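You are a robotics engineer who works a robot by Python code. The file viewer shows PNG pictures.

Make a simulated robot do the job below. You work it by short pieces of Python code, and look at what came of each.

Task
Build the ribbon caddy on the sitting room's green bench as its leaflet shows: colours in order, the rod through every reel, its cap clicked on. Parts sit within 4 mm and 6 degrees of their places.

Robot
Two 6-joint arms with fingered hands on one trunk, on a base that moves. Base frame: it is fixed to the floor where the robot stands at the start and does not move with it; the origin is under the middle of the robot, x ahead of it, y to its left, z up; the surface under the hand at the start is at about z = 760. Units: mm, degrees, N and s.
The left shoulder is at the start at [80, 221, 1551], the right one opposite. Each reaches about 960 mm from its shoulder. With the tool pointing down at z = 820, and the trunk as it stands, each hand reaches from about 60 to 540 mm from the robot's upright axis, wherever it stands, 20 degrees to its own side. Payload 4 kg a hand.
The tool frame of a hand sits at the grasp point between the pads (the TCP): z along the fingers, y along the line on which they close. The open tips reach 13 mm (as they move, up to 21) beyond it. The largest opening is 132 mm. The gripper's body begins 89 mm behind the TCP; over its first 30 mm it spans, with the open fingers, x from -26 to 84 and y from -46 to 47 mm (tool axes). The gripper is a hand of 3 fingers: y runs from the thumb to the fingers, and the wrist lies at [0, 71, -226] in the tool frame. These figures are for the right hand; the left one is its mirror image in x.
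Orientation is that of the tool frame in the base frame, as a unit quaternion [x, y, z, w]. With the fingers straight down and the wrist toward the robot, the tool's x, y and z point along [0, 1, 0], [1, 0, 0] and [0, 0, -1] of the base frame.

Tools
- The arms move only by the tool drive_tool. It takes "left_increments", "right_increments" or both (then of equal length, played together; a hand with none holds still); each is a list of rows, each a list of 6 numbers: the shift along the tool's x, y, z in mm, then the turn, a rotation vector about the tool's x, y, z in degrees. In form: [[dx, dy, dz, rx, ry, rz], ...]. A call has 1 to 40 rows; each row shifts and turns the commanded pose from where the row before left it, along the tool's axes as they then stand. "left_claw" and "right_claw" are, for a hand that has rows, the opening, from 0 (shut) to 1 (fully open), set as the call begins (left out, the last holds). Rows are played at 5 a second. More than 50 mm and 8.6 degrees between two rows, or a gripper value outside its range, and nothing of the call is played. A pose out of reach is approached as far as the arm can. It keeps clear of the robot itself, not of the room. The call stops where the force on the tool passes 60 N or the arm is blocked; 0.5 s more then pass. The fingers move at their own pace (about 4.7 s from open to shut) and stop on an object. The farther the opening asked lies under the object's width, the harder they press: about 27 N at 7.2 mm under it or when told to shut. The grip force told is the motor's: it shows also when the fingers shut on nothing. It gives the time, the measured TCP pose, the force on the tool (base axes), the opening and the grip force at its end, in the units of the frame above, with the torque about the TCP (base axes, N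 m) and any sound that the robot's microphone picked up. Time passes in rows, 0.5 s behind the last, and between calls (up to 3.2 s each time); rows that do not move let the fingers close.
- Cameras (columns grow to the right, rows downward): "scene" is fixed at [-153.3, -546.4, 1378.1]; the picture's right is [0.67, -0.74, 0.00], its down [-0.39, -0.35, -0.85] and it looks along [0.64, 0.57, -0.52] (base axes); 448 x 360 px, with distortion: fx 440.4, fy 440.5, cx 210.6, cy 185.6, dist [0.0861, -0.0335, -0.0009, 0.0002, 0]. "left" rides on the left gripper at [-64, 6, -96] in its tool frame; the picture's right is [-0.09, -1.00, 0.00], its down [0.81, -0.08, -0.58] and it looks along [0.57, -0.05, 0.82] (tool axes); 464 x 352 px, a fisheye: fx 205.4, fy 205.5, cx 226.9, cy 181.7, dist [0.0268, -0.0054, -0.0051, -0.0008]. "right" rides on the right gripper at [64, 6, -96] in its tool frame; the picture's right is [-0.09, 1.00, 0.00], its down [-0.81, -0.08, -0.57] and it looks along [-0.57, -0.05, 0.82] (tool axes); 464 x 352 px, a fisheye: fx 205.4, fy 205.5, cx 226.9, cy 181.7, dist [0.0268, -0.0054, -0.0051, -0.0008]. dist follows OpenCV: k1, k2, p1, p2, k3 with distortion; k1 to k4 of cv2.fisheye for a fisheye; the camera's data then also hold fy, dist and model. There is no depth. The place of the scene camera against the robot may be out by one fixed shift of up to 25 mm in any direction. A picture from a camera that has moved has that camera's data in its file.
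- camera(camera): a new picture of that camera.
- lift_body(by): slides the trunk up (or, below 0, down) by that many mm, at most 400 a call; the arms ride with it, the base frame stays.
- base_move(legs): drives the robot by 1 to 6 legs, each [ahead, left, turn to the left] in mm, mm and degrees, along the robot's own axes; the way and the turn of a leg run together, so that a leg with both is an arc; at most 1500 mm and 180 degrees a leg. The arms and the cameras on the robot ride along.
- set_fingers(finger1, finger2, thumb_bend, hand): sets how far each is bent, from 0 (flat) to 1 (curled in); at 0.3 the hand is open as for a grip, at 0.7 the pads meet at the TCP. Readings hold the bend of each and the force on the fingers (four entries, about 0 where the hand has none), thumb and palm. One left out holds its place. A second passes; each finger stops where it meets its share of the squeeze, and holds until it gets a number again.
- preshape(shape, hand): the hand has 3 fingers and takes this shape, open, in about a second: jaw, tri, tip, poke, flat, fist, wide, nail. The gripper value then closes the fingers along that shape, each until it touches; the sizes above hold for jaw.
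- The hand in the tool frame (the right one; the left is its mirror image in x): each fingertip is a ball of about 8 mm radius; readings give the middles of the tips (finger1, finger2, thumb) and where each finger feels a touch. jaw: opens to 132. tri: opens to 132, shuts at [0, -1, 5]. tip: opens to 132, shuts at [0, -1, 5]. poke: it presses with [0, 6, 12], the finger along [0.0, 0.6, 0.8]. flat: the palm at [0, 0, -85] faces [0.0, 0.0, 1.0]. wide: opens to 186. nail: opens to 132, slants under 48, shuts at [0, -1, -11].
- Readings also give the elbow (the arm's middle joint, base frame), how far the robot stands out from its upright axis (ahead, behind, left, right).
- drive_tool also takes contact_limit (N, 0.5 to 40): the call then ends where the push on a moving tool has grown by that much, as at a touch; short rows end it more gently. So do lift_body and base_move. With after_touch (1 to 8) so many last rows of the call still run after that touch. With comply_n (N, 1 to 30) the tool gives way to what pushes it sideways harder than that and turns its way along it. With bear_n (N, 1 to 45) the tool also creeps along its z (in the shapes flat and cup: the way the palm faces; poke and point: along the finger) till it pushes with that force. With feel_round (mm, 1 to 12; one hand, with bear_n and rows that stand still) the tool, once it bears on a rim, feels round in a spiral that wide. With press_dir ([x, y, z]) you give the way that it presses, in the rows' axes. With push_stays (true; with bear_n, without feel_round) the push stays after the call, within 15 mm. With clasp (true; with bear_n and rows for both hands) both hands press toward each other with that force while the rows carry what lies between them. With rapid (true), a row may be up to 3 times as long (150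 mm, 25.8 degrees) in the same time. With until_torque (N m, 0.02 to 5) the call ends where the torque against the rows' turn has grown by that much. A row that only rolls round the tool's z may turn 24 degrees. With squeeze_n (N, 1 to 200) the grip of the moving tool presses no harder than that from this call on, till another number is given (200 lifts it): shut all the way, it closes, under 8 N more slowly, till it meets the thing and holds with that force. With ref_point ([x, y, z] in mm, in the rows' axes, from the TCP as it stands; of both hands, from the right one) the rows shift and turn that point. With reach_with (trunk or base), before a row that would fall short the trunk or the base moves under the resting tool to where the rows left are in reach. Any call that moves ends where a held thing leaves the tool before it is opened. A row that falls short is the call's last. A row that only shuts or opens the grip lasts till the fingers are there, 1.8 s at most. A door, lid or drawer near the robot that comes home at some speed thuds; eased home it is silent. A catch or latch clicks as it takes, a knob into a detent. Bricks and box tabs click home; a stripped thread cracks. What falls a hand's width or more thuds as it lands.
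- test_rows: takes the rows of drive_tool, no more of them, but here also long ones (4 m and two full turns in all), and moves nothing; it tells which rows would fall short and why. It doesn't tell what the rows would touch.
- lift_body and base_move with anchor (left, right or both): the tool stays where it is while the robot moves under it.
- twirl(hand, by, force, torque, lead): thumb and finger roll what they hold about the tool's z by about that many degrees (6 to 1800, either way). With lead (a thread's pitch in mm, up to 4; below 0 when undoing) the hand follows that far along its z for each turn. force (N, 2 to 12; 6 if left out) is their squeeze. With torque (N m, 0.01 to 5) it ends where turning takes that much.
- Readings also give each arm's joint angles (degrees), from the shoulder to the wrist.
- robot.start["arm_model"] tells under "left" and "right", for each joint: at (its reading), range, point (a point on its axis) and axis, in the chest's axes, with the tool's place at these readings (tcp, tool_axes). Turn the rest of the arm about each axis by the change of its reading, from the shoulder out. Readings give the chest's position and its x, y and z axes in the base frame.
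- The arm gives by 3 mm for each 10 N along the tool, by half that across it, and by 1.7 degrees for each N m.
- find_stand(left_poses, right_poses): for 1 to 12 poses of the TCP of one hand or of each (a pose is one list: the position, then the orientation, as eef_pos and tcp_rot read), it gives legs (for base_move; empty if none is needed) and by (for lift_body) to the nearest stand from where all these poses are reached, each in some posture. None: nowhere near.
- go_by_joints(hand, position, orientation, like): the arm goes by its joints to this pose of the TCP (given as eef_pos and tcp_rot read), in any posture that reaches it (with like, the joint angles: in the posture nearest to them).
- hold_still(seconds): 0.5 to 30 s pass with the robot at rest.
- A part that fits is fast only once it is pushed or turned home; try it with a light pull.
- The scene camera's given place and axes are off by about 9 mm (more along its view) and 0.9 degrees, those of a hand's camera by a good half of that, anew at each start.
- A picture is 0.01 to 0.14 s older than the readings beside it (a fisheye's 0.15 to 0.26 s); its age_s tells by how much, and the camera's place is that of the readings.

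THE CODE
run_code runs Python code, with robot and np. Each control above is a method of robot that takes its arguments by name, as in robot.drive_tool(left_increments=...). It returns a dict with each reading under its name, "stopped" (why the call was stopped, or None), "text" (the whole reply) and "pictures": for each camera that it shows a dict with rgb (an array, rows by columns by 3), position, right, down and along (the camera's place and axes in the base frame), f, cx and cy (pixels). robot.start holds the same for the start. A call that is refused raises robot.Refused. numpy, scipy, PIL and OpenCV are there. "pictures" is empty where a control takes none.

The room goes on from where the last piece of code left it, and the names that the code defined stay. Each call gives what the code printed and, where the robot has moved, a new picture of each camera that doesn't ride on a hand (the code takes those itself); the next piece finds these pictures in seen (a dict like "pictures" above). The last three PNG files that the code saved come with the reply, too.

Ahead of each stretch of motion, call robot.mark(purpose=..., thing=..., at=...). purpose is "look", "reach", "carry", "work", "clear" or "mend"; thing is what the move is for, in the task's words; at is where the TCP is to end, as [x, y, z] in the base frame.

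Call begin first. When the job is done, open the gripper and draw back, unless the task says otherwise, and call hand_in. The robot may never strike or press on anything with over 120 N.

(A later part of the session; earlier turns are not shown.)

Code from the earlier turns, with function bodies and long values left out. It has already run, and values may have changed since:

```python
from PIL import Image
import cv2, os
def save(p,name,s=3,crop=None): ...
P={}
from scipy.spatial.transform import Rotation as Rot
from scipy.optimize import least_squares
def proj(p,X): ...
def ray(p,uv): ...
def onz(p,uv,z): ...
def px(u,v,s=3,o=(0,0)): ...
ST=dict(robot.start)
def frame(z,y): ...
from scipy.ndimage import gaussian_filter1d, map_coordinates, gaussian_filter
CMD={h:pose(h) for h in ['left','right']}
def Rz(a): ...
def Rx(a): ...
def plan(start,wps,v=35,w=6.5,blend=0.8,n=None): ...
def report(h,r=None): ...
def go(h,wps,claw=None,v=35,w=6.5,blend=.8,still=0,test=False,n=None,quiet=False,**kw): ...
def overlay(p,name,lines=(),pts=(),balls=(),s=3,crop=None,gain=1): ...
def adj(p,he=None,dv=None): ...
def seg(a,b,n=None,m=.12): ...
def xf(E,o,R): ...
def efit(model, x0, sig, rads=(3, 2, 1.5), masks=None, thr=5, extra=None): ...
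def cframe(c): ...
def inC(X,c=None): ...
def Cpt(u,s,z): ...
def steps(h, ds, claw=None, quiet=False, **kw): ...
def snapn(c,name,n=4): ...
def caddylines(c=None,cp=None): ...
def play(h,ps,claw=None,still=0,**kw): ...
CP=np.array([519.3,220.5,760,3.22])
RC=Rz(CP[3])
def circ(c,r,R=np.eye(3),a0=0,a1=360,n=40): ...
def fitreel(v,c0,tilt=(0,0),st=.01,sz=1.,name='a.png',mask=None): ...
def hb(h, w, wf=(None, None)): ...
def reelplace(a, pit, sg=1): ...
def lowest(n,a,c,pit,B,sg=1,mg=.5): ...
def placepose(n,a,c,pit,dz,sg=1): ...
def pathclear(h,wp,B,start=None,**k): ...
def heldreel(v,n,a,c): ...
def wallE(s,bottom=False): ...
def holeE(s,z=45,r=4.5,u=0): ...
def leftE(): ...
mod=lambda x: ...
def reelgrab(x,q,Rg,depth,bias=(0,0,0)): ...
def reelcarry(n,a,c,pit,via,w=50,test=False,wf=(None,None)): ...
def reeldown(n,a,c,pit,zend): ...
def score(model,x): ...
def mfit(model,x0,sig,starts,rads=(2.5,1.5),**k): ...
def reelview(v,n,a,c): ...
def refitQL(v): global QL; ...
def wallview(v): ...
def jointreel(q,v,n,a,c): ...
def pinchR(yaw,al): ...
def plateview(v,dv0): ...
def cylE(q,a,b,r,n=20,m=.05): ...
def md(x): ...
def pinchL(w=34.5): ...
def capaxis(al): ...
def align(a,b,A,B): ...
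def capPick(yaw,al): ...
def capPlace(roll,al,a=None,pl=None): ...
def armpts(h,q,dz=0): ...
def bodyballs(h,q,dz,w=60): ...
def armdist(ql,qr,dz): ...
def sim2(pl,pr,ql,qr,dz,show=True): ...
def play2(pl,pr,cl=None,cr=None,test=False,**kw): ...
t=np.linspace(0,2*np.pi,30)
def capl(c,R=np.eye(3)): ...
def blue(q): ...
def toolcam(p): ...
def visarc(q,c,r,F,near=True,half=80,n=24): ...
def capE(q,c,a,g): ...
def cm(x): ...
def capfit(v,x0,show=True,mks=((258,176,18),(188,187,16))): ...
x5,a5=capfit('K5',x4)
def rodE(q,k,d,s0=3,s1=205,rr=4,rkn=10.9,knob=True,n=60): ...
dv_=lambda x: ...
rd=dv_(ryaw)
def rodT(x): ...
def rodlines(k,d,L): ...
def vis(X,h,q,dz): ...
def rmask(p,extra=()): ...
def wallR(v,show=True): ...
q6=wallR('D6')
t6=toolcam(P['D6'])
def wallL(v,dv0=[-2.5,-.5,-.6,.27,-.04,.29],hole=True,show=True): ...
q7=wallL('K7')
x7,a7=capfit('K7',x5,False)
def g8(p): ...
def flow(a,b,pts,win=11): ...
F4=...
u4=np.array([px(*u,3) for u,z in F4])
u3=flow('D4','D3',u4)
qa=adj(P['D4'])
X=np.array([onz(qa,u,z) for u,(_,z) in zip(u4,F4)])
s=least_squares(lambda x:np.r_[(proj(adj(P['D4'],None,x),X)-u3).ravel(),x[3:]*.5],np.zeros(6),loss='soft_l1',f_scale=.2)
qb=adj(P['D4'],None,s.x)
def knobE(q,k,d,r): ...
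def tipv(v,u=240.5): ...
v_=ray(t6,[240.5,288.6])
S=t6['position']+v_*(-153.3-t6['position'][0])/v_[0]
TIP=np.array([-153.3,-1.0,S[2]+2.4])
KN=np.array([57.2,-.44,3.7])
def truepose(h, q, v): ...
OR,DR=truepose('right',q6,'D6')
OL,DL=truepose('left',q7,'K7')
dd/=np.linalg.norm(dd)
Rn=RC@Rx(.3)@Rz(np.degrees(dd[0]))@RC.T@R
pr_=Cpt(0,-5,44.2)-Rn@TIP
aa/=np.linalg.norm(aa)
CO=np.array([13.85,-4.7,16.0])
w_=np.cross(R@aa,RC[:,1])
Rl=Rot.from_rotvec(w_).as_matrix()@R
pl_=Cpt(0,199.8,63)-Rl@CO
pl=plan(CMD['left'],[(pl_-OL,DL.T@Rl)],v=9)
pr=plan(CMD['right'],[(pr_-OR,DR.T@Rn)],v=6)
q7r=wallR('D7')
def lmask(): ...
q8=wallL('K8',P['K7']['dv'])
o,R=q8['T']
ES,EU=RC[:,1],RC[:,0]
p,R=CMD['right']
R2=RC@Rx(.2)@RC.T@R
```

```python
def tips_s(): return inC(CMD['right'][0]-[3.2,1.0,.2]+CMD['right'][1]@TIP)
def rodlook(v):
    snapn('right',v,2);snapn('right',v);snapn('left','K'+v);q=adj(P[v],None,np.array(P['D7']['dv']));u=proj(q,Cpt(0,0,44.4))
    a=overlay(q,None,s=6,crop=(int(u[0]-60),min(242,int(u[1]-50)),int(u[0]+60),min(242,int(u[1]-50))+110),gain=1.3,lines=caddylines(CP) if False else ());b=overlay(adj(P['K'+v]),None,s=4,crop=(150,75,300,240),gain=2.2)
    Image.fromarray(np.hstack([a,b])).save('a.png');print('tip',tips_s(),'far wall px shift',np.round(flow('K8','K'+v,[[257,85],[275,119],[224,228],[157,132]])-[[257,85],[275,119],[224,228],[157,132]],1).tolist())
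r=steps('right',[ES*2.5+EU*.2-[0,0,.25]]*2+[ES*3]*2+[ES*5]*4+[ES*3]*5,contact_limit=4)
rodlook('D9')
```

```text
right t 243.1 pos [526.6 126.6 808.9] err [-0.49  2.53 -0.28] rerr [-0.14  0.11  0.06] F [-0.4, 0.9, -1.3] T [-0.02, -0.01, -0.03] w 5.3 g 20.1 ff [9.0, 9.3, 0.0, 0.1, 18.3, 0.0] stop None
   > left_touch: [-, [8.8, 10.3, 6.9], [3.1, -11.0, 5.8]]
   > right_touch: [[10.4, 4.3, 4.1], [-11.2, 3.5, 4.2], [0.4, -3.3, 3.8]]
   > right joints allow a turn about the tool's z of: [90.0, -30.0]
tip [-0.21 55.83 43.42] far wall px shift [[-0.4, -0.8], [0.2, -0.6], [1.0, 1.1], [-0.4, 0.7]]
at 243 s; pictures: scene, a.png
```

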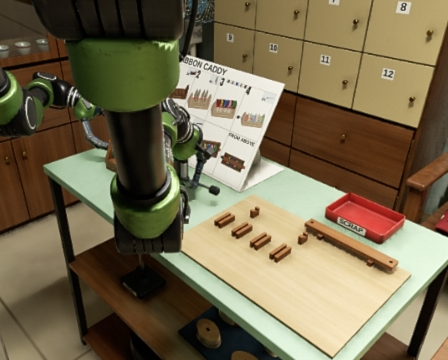

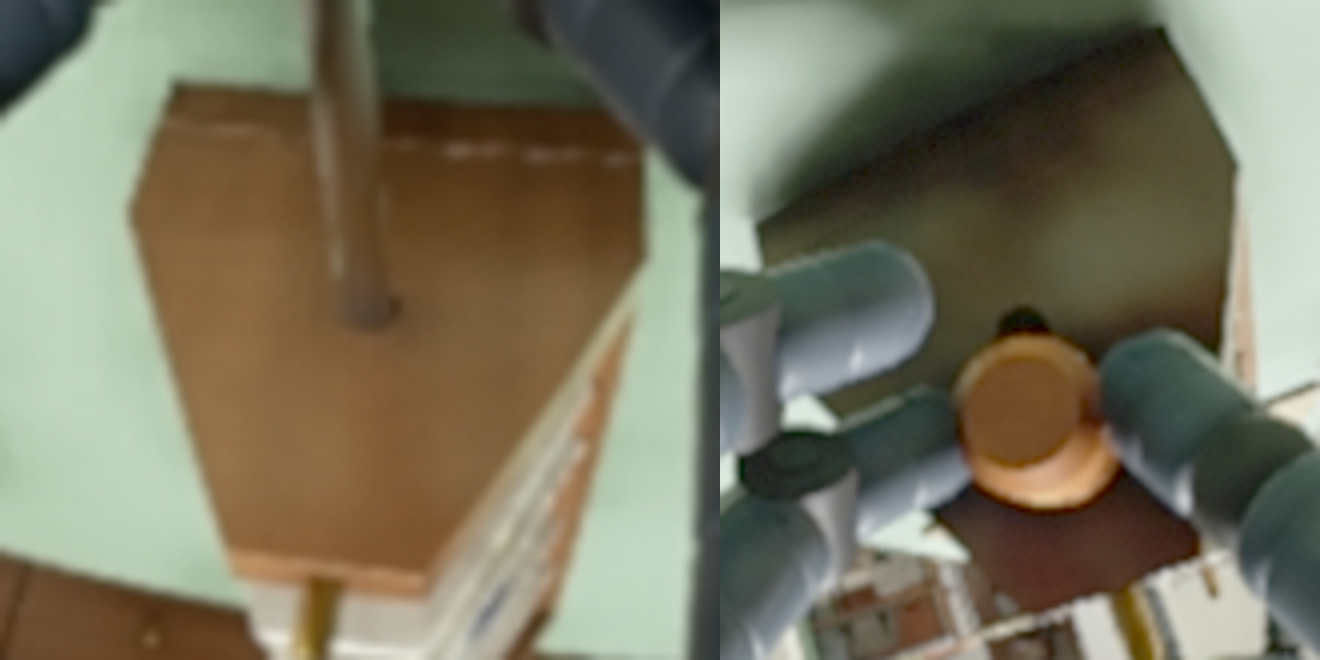

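```python
r=steps('right',[ES*4-EU*.15]*2+[ES*3]*5+[ES*5]*5+[ES*3]*8,contact_limit=4)
report('left');rodlook('D10');save(P['D10'],'b.png',2.5)
```

```text
right t 247.7 pos [520.9 196.9 809.7] err [-1.85  0.96  0.52] rerr [0.02 0.12 0.15] F [0.1, -0.3, -2.1] T [-0.02, 0.0, -0.03] w 5.3 g 19.8 ff [9.2, 9.4, 0.0, 0.0, 18.2, 0.0] stop None
   > left_touch: [-, [8.9, 10.1, 7.6], [3.0, -11.1, 5.8]]
   > right_touch: [[11.6, 3.8, 4.2], [-11.4, 4.3, 4.1], [0.0, -4.6, 4.3]]
   > right joints allow a turn about the tool's z of: [310.0, -30.0]
left t 247.7 pos [511.2 442.2 823.1] err [-0.14  0.19 -0.85] rerr [-0.16 -0.2  -0.21] F [-0.2, -0.7, -0.5] T [-0.03, 0.02, 0.01] w 25.8 g 5.7 ff [0.0, 6.1, 0.0, 0.0, 6.1, 0.0] stop None
tip [ -0.51 127.83  43.42] far wall px shift [[-0.4, -0.8], [0.3, -0.4], [0.6, 1.2], [-0.5, 1.0]]
at 248 s; pictures: scene, a.png, b.png
```

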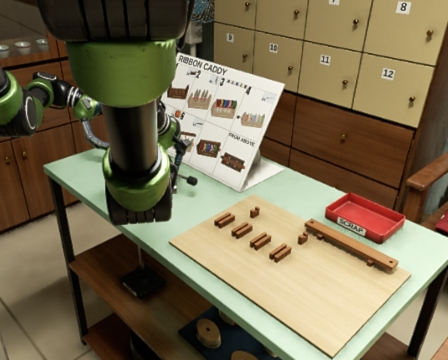

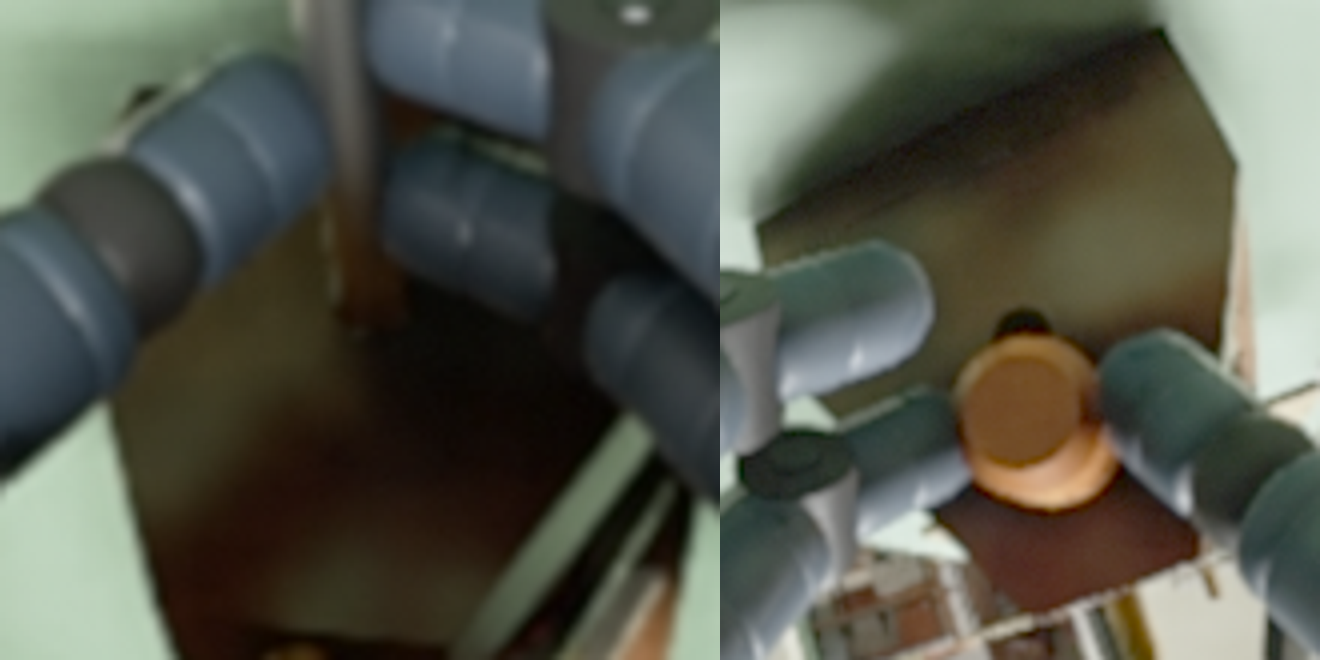

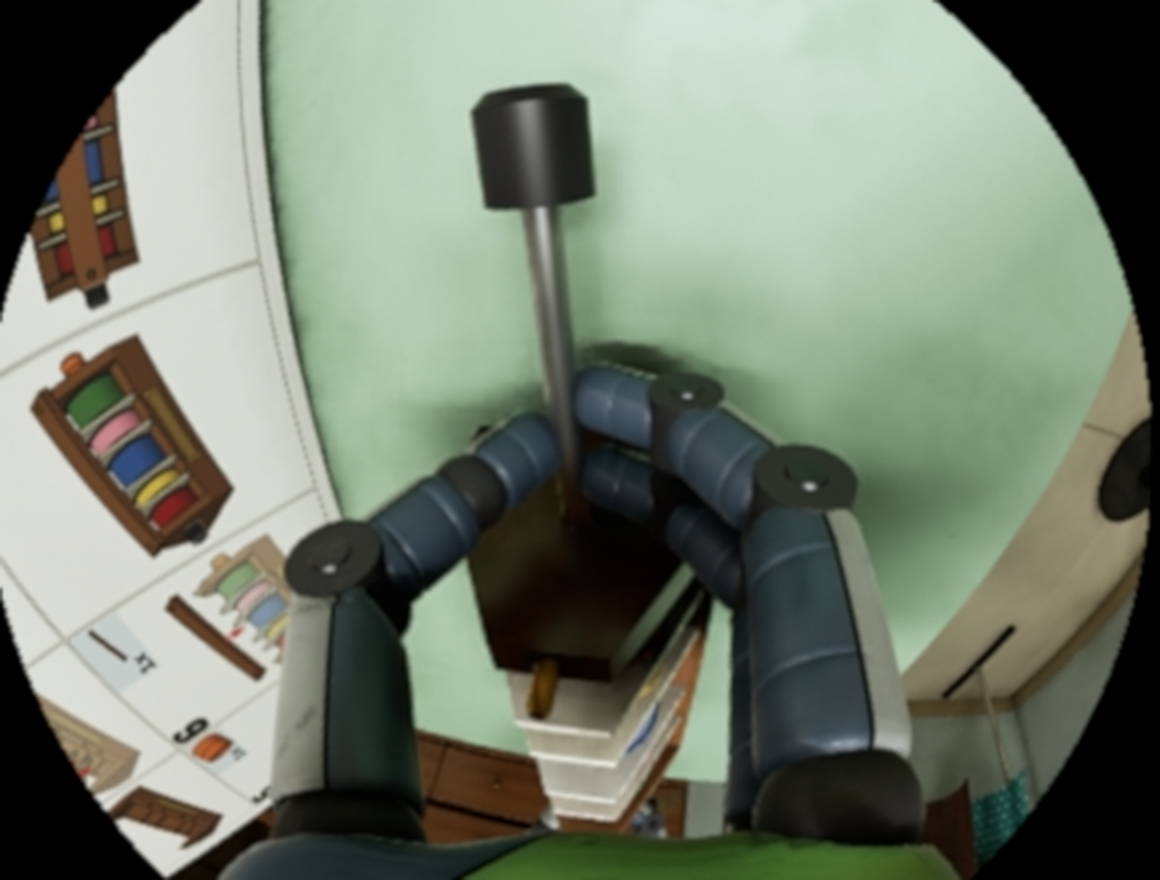

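```python
p,R=CMD['right'];OFR=np.array([3.2,1.0,.2])
pf=Cpt(0,-82.7-21.5-8-4,43.8)+OFR-R@[-12,24.5,4.5];print(inC(pf)-inC(p))
robot.mark(purpose='reach',thing="rod's knob",at=[float(x) for x in pf])
pb=p+ES*((pf-p)@ES)
ps=[(p,R)]*5+plan((p,R),[(pb-ES*3,R)],v=24,blend=.5)+plan((pb-ES*3,R),[(pf,R)],v=14,blend=.4)
r=play('right',ps,claw=34/132)
snapn('right','D11',2);save(snapn('right','D11'),'b.png',2.5);print(ST['right_fingertips']);save(snapn('scene','S251'),'a.png',8,crop=(90,110,230,220))
```

```text
[  24.63 -102.49    3.5 ]
right t 251.9 pos [551.6  95.3 813. ] err [-1.49  0.31  0.33] rerr [0.02 0.12 0.15] F [0.4, -0.1, 1.0] T [0.0, 0.0, 0.0] w 35.2 g 0.1 ff [0.1, 0.1, 0.0, 0.1, 0.0, 0.1] stop None
   > left_touch: [-, [8.7, 10.0, 7.1], [2.3, -11.1, 5.2]]
   > right joints allow a turn about the tool's z of: [100.0, -20.0]
[[12.5, 25.6, 4.5], [-12.6, 24.5, 4.8], [-0.2, -25.8, 4.6]]
at 252 s; pictures: scene, b.png, a.png
```

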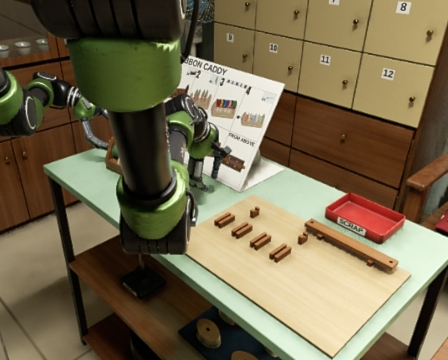

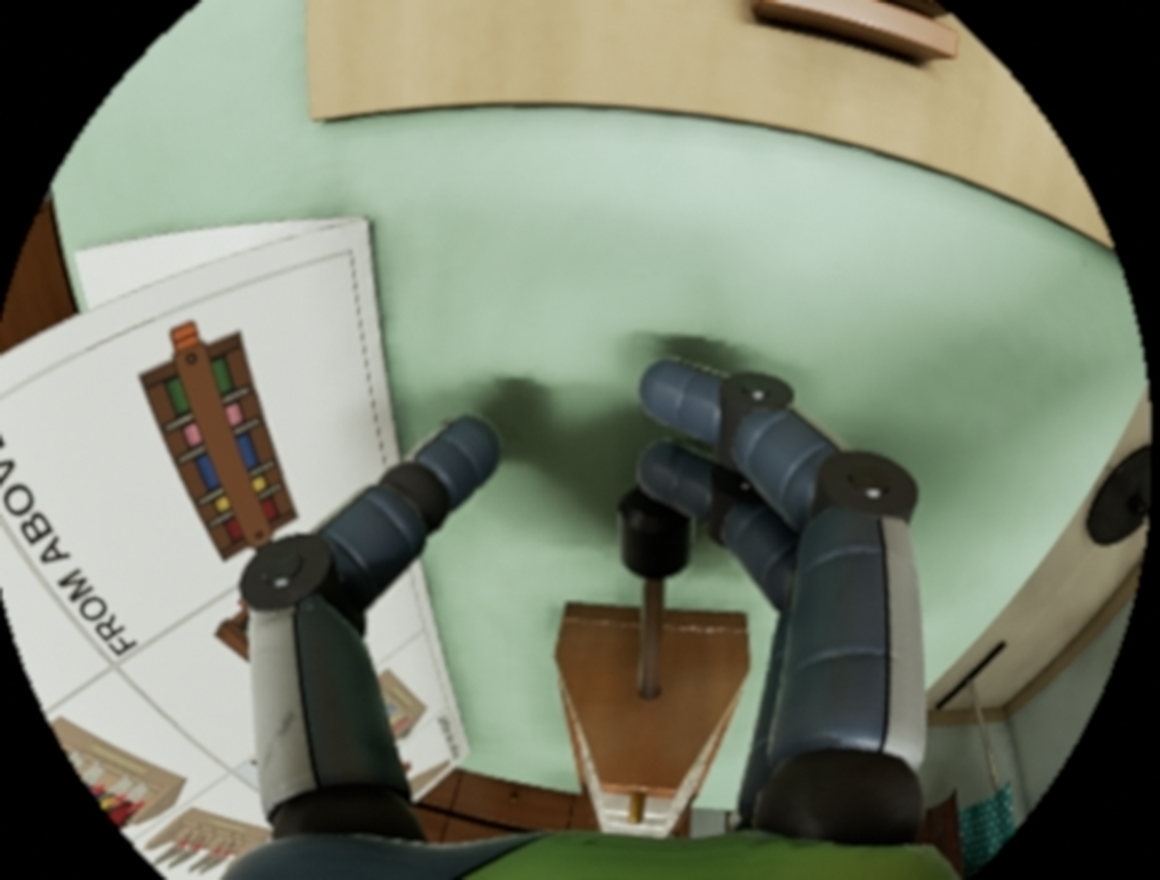

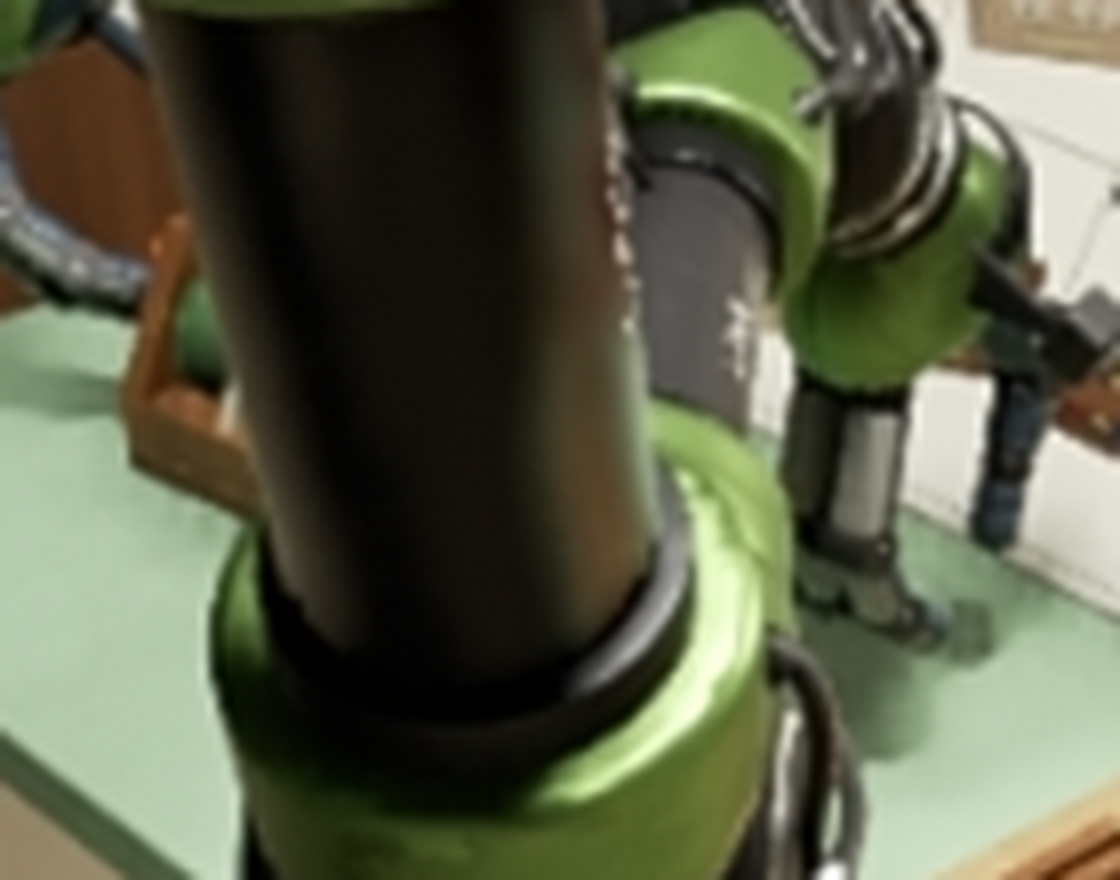

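```python
robot.mark(purpose='work',thing='rod',at=[float(x) for x in CMD['right'][0]+ES*89])
pS=CMD['right'][0].copy()
r=steps('right',[ES*3+EU*1.5]+[ES*4]*20+[ES*2]*3,contact_limit=4)
print('pushed',(CMD['right'][0]-pS)@ES)
report('left');rodlook('D12');save(P['D12'],'b.png',2.5)
```

```text
right t 257.1 pos [547.3 183.7 814.5] err [-2.29 -0.23  1.83] rerr [0.   0.12 0.31] F [0.2, -2.5, -0.2] T [-0.03, -0.02, 0.05] w 34.7 g 0.1 ff [0.0, 1.8, 0.1, 0.1, 0.0, 0.1] stop None
   > left_touch: [-, [8.9, 9.8, 7.1], [4.1, -10.7, 6.1]]
   > right_touch: [-, [-18.5, 28.0, 3.2], -]
   > right joints allow a turn about the tool's z of: [310.0, -30.0]
pushed 89.00000000000001
left t 257.1 pos [511.1 442.1 823.2] err [-0.24  0.09 -0.75] rerr [-0.16 -0.2  -0.21] F [-0.2, 0.4, -0.2] T [-0.03, 0.01, 0.03] w 26.0 g 6.8 ff [0.0, 6.2, 0.0, 0.1, 6.2, 0.1] stop None
tip [ 25.62 114.33  46.92] far wall px shift [[-0.3, -0.8], [0.3, -0.6], [1.2, 1.0], [-0.4, 0.9]]
at 257 s; pictures: scene, a.png, b.png
```

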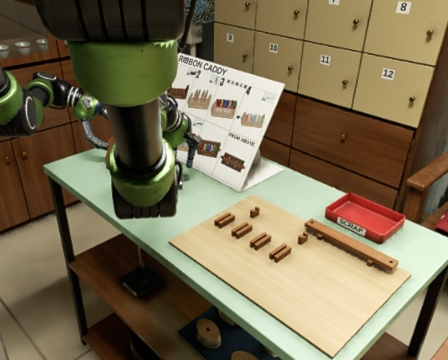

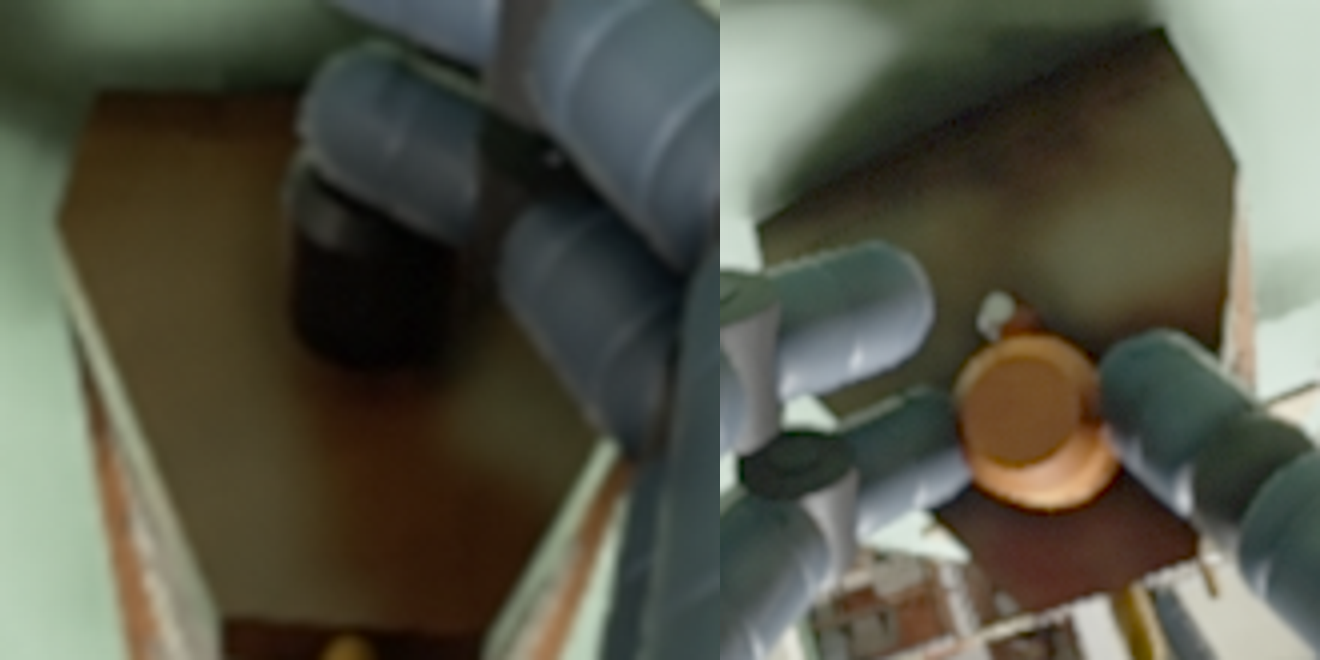

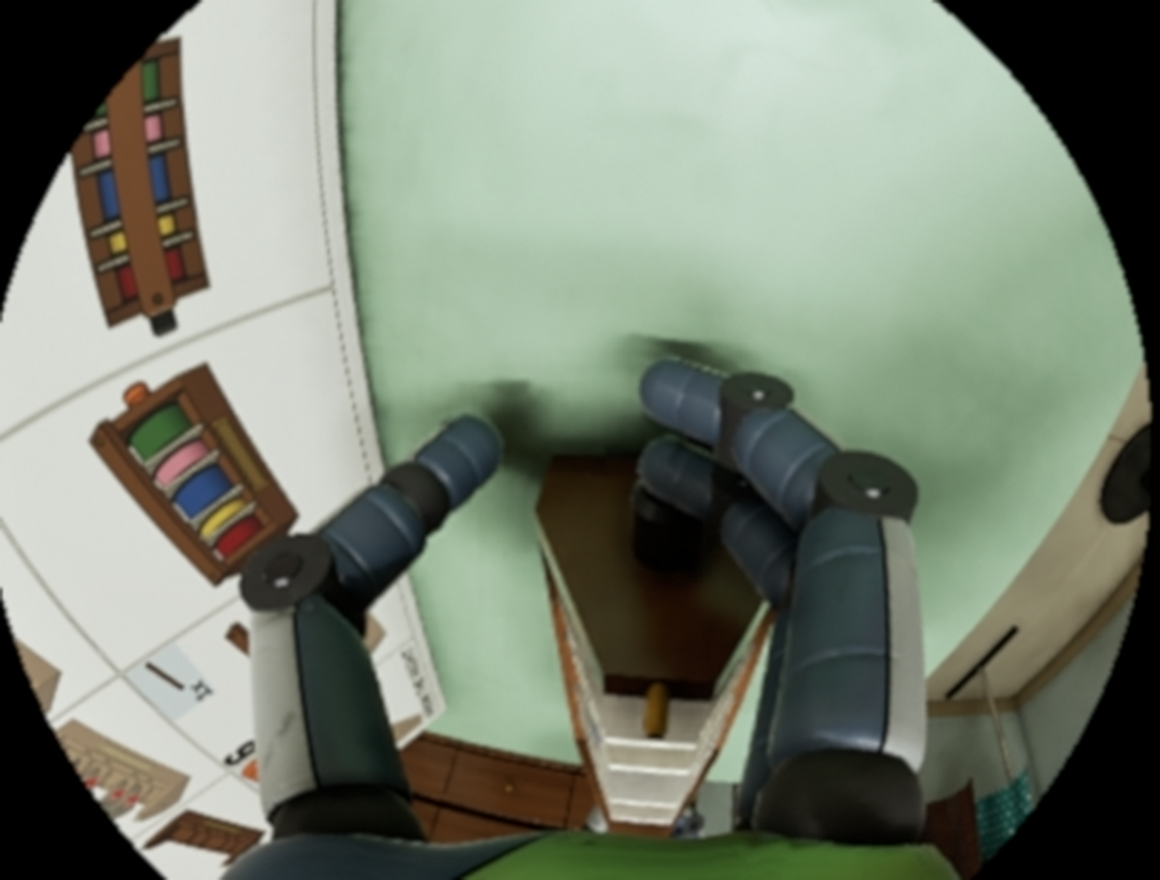

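```python
print(ST['right_fingertips'],flow('D11','D12',[[262,181],[266,178],[260,150]],9)-[[262,181],[266,178],[260,150]])
p=P['D12'];E=xf(np.r_[wallE(0,True),seg([-14,11.8,86.8],[14,11.8,86.8]),seg([-14,43.3,86],[14,43.3,86])],*cframe(CP));m=np.zeros((352,464),'uint8');cv2.fillPoly(m,[np.array([[250,170],[464,170],[464,352],[300,352],[304,246],[285,215],[250,200]])],1)
p['dv']=mfit(lambda x:[(adj(p,None,x),E)],[-3,-3,-.8,.1,-.1,-.35],[1.5,1.5,1.,.15,.15,.15],[[0,0,0],[0,2,0],[0,-2,0],[1.5,0,0],[-1.5,0,0]],rads=(3,2,1.5),masks=[m>0],thr=3);q12=adj(p);o,R=q12['T'];print('touch',inC(o+R@[-18.5,28,3.2]),'cmd-true',p['cmd'][0]-o)
ln=[Cpt(0,s,43.6)+np.c_[r*np.cos(t),0*t,r*np.sin(t)]@RC.T for s,r in((0,10.6),(-18,10.6))]
Image.fromarray(np.hstack([overlay(q12,None,s=10,crop=(235,180,300,245),gain=3),overlay(q12,None,lines=ln,s=10,crop=(235,180,300,245),gain=3)])).save('a.png')
q9=wallL('KD12',P['K8']['dv']-np.array([0,1.3,0,0,0,0]),hole=False);o,R=q9['T'];x9,a9=capfit('KD12',x7,False);print('cap',inC(o+R@CO))
ln=[Cpt(0,s,43.6)+np.c_[r*np.cos(t),0*t,r*np.sin(t)]@RC.T for s,r in((198.8,3.8),(208.5,3.8),(211,2))]
Image.fromarray(np.hstack([overlay(q9,None,s=20,crop=(205,138,240,173),gain=2.2),overlay(q9,None,lines=ln,s=20,crop=(205,138,240,173),gain=2.2)])).save('b.png')
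```

```text
[[12.5, 25.6, 4.5], [-12.5, 24.9, 4.4], [-0.2, -25.8, 4.6]] [[-62.58  -0.79]
 [-52.83  -4.62]
 [ -0.37   0.09]]
fit 67.55921836401785 [-1.98 -3.07 -1.51  0.37 -0.07 -0.3 ] [0.12 0.4  0.21 0.12 0.12 0.15] 0.1128152254278448
touch [ -3.4  -22.69  45.35] cmd-true [ 4.27  3.1  -0.53]
fit 45.701214735456716 [-2.36  0.35 -0.96  0.39 -0.06  0.43] [0.16 0.46 0.14 0.24 0.18 0.24] 0.12966700774757148
cmd-true [ 2.58 -0.32  1.58]
cap top [2.18 1.46 3.45] tilt [1.62 3.47] a [-0.66  0.33 -0.68] open end [14.03 -4.53 15.61] sd [0.24 0.07 0.35 0.52 0.7 ] 0.1360521570981131
cap [ -0.33 200.59  60.61]
at 257 s; pictures: a.png, c.png, b.png
```

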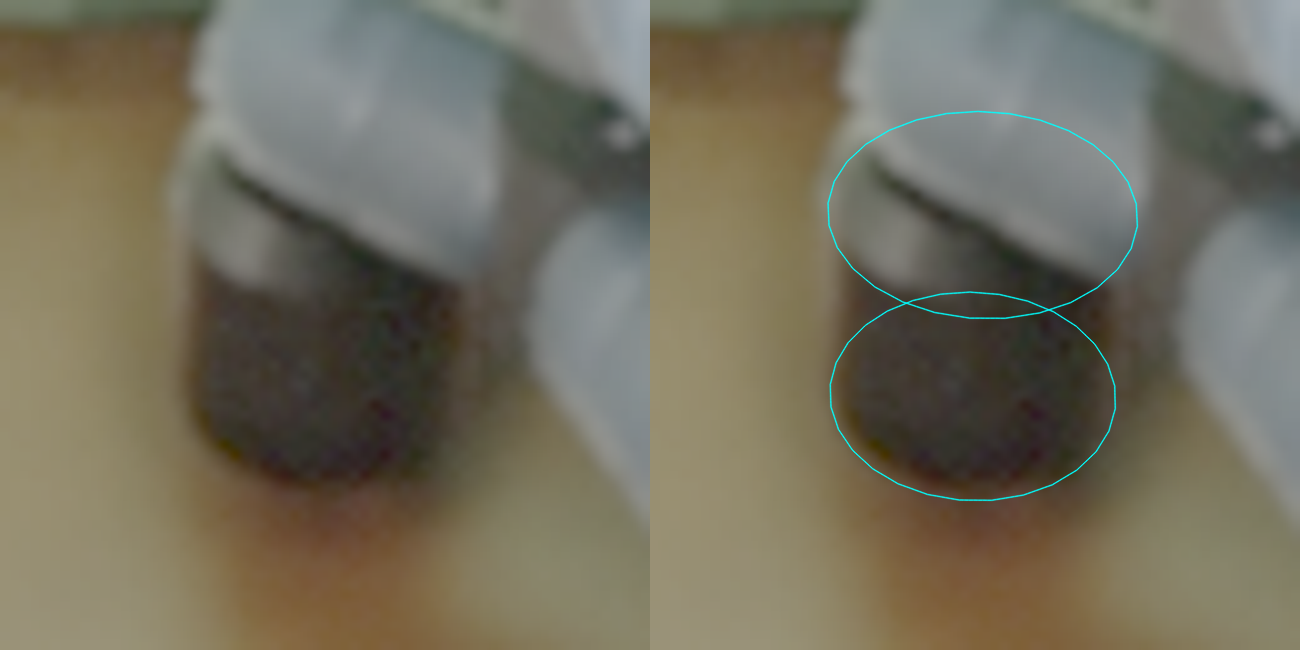

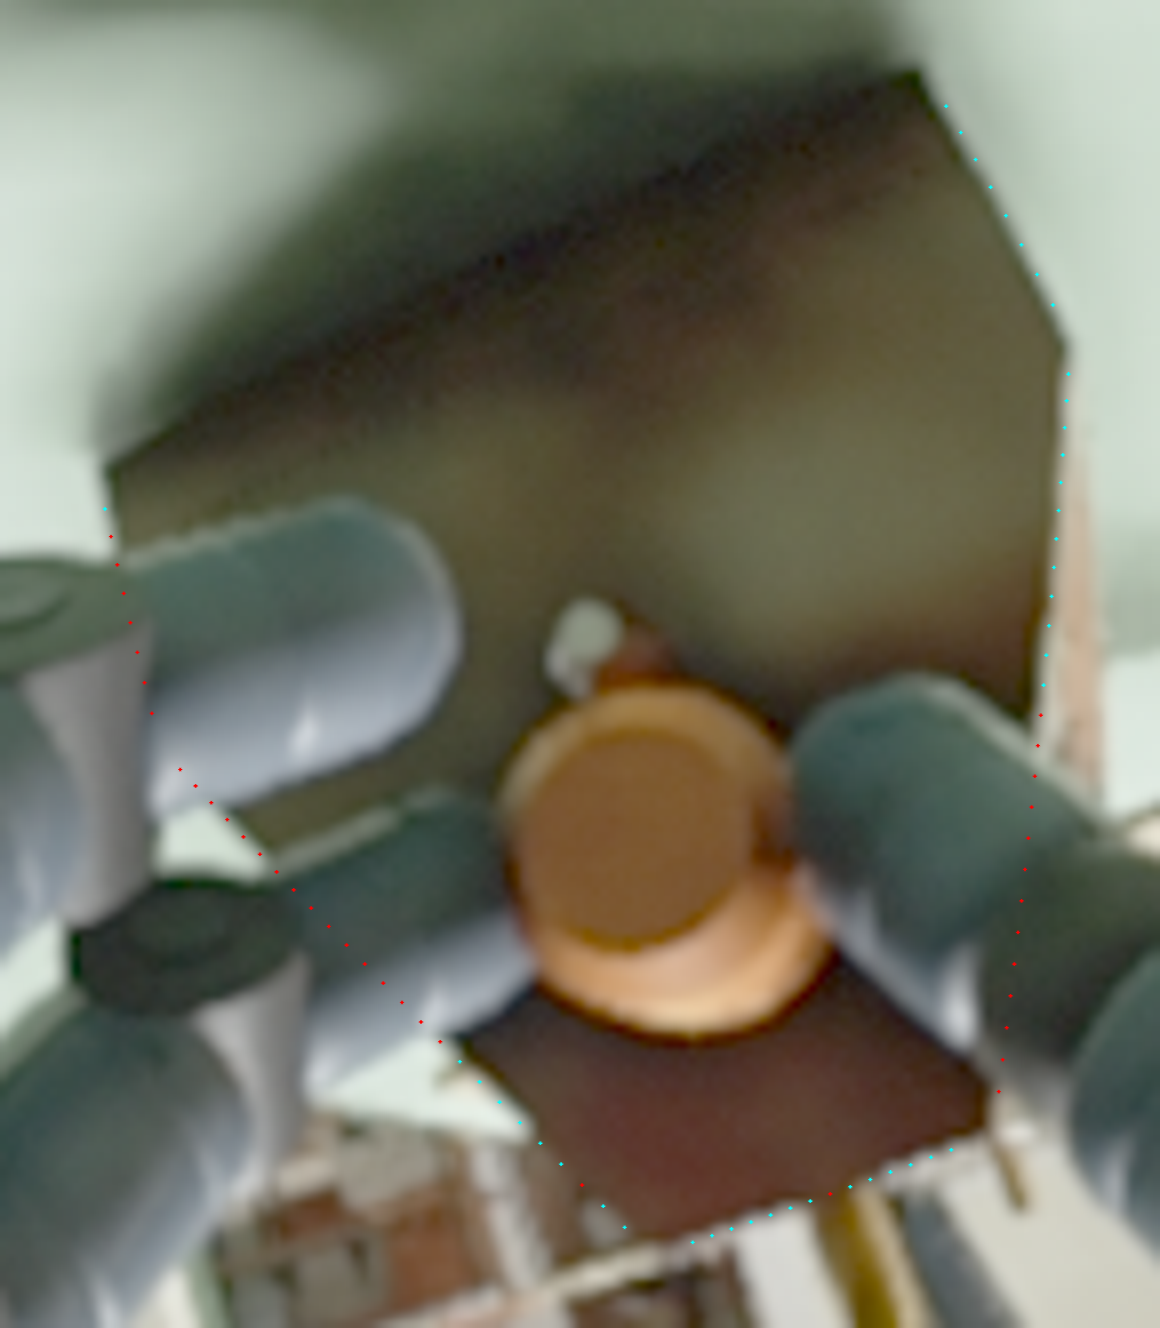

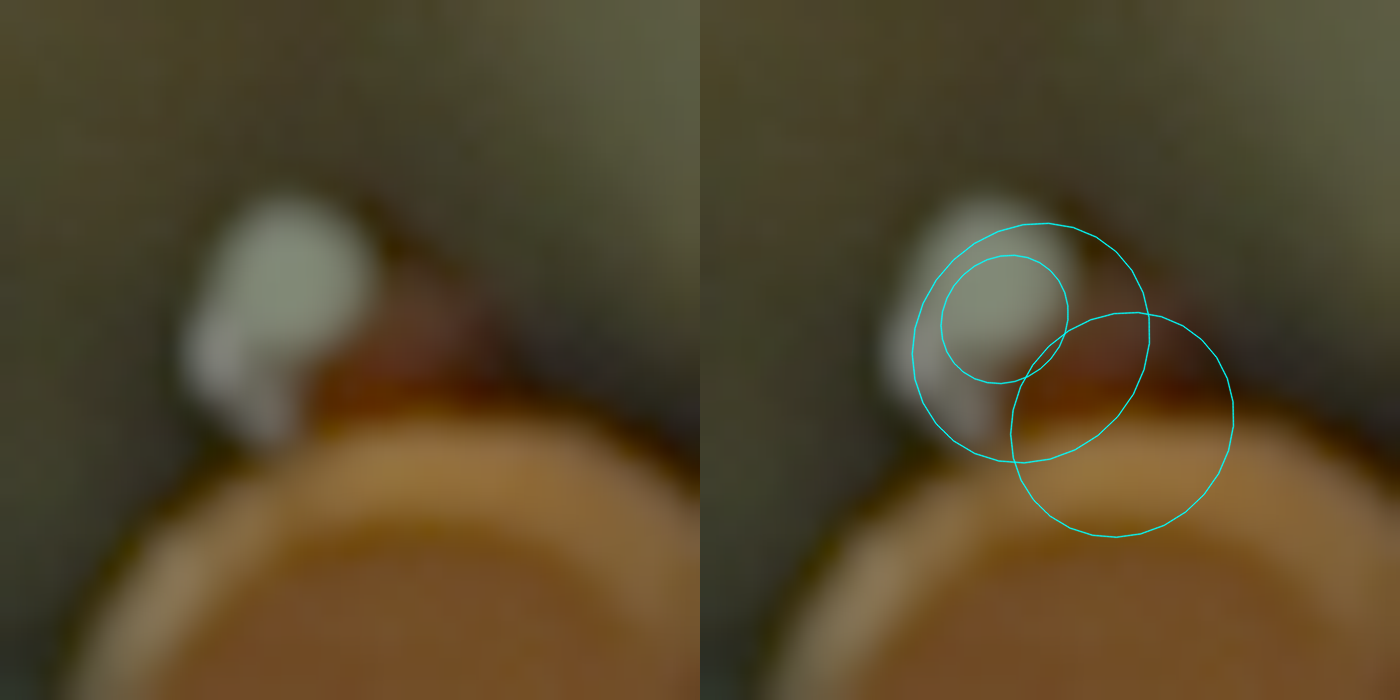

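```python
r=steps('right',[ES*1]*3+[[0,0,0]]*2,contact_limit=4)
report('left');rodlook('D13')
u0=np.array([[219,151.3]]);print('rod tip px',flow('KD12','KD13',u0,7)-u0)
u0=np.array([[242,271],[285,272],[216,204],[262,290],[266,228],[160,200]]);print('right cam',np.round(flow('D12','D13',u0)-u0,2).tolist())
```

```text
right t 258.6 pos [548.7 182.7 813.6] err [-0.72 -4.23  0.93] rerr [-0.33 -0.06  0.44] F [-1.3, -2.6, 0.8] T [0.0, 0.03, 0.09] w 34.0 g 0.1 ff [0.1, 3.1, 0.0, 0.1, 0.0, 0.0] stop stopped in row 5 (right hand): the force on the tool changed by as much as was asked; the commanded pose now lies on the row's line, as far along as the tool got
   > left_mean force: [0.36, 1.98, -0.13]
   > left_touch: [-, [9.2, 10.0, 7.1], [3.5, -9.7, 6.1]]
   > right_mean force: [0.32, -5.52, 0.68]
   > right_touch: [-, [-18.6, 28.3, 3.1], -]
   > right joints allow a turn about the tool's z of: [310.0, -30.0]
   > stopped in row 5 (right hand): the force on the tool changed by as much as was asked; the commanded pose now lies on the row's line, as far along as the tool got
sync [-0.79  1.91  0.11] [ 0.16  0.05 -0.19] rms 0.2619458970397049
left t 258.6 pos [511.2 442.7 823.3] err [-0.14  0.69 -0.65] rerr [-0.16 -0.2  -0.21] F [0.5, -0.1, 0.1] T [0.01, 0.0, 0.07] w 25.9 g 6.2 ff [0.0, 6.4, 0.1, 0.0, 6.5, 0.0] stop stopped in row 5 (right hand): the force on the tool changed by as much as was asked; the commanded pose now lies on the row's line, as far along as the tool got
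tip [ 23.31 115.09  47.52] far wall px shift [[-0.4, -0.9], [0.2, -0.8], [1.2, 0.8], [-0.6, 0.6]]
rod tip px [[-0.11 -0.38]]
right cam [[0.01, -0.07], [-0.24, 0.2], [-0.04, -1.21], [0.45, 0.01], [0.52, -0.85], [0.43, -0.14]]
at 259 s; pictures: scene, a.png
```

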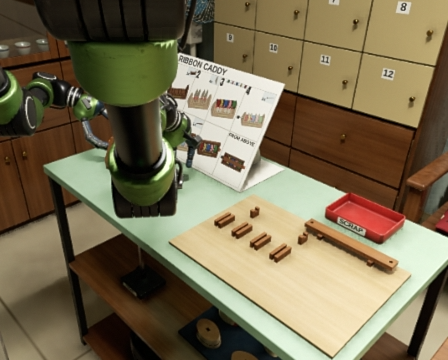

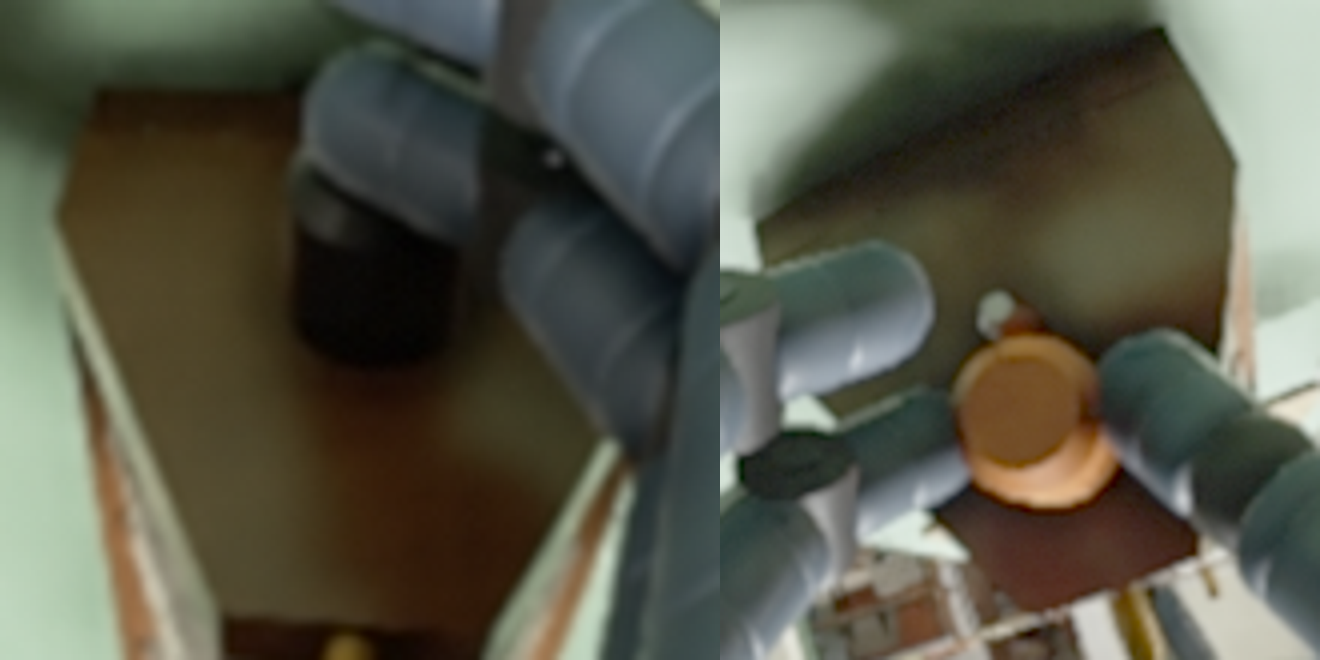

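```python
q9=wallL('KD13',P['KD12']['dv'],hole=False);o,R=q9['T'];x9,a9=capfit('KD13',x9,False)
xt=efit(lambda x:[(q9,circ(Cpt(x[0],213.3,x[1]),x[2],frame(ES,[0,0,1])))],[-.3,43,2.5],[2,2,.5],rads=(1.5,1));print('tip',xt,efit.sd)
CO=(CO+(x9[:3]-18*a9))/2;aa=(aa+a9)/2;aa/=np.linalg.norm(aa);print('cap',inC(o+R@CO),np.degrees(RC.T@R@aa))
AX=xt[:2].copy();c=inC(o+R@CO);p,Rc_=CMD['left']
dl=RC@np.array([AX[0]-c[0],0,AX[1]-c[2]])
robot.mark(purpose='carry',thing='cap',at=[float(x) for x in p+dl+ES*16])
r=go('left',[(p+ES*19,None),(p+ES*19+dl*.8,None),(p+ES*17+dl,None)],v=9,blend=.5)
snapn('left','K10',2);snapn('left','K10');q10=wallL('K10',P['KD13']['dv'],hole=False);x10,a10=capfit('K10',x9);o,R=q10['T'];print('cap',inC(o+R@CO),inC(o+R@(x10[:3]-18*a10)),np.degrees(RC.T@R@a10));report('right')
```

```text
fit 47.22466002625097 [-2.38 -0.25 -0.97  0.41 -0.05  0.44] [0.16 0.46 0.13 0.24 0.18 0.24] 0.1501004156896435
cmd-true [ 2.52 -0.14  1.52]
cap top [2.   1.62 3.24] tilt [1.54 3.52] a [-0.66  0.33 -0.68] open end [13.83 -4.38 15.41] sd [0.24 0.07 0.35 0.53 0.74] 0.22725583082137546
tip [ 0.37 43.17  2.17] [0.1  0.08 0.06]
cap [ -0.42 200.67  60.81] [ 0.49 57.29 -0.46]
left t 260.3 pos [510.5 457.9 807.6] err [-0.68 -1.13  1.28] rerr [-0.16 -0.2  -0.21] F [0.8, 0.3, -0.2] T [-0.01, 0.03, 0.0] w 26.0 g 6.3 ff [0.0, 6.2, 0.1, 0.0, 6.2, 0.1] stop None
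   > left_touch: [-, [9.4, 10.2, 6.4], [2.8, -9.6, 6.3]]
   > right_touch: [-, [-18.2, 27.2, 3.2], -]
   > left joints allow a turn about the tool's z of: [40.0, -50.0]
fit 45.2201043731977 [-2.8  -0.55 -0.85  0.45  0.01  0.47] [0.21 0.55 0.23 0.25 0.18 0.24] 0.2306666114950423
cmd-true [3.16 0.9  0.45]
cap top [2.19 1.51 3.51] tilt [1.63 3.68] a [-0.66  0.34 -0.67] open end [14.03 -4.54 15.64] sd [0.24 0.07 0.35 0.53 0.73] 0.14874422263321185
cap [ -0.32 216.67  44.25] [ -0.42 216.59  44.41] [ 0.77 57.28 -1.15]
right t 260.3 pos [548.6 182.7 813.4] err [ 0.69 -1.91 -0.31] rerr [-0.16 -0.05  0.19] F [-0.1, -3.1, 1.8] T [0.0, 0.05, 0.07] w 34.0 g 0.1 ff [0.0, 2.9, 0.0, 0.0, 0.1, 0.0] stop None
at 260 s; pictures: scene, c.png, a.png
```

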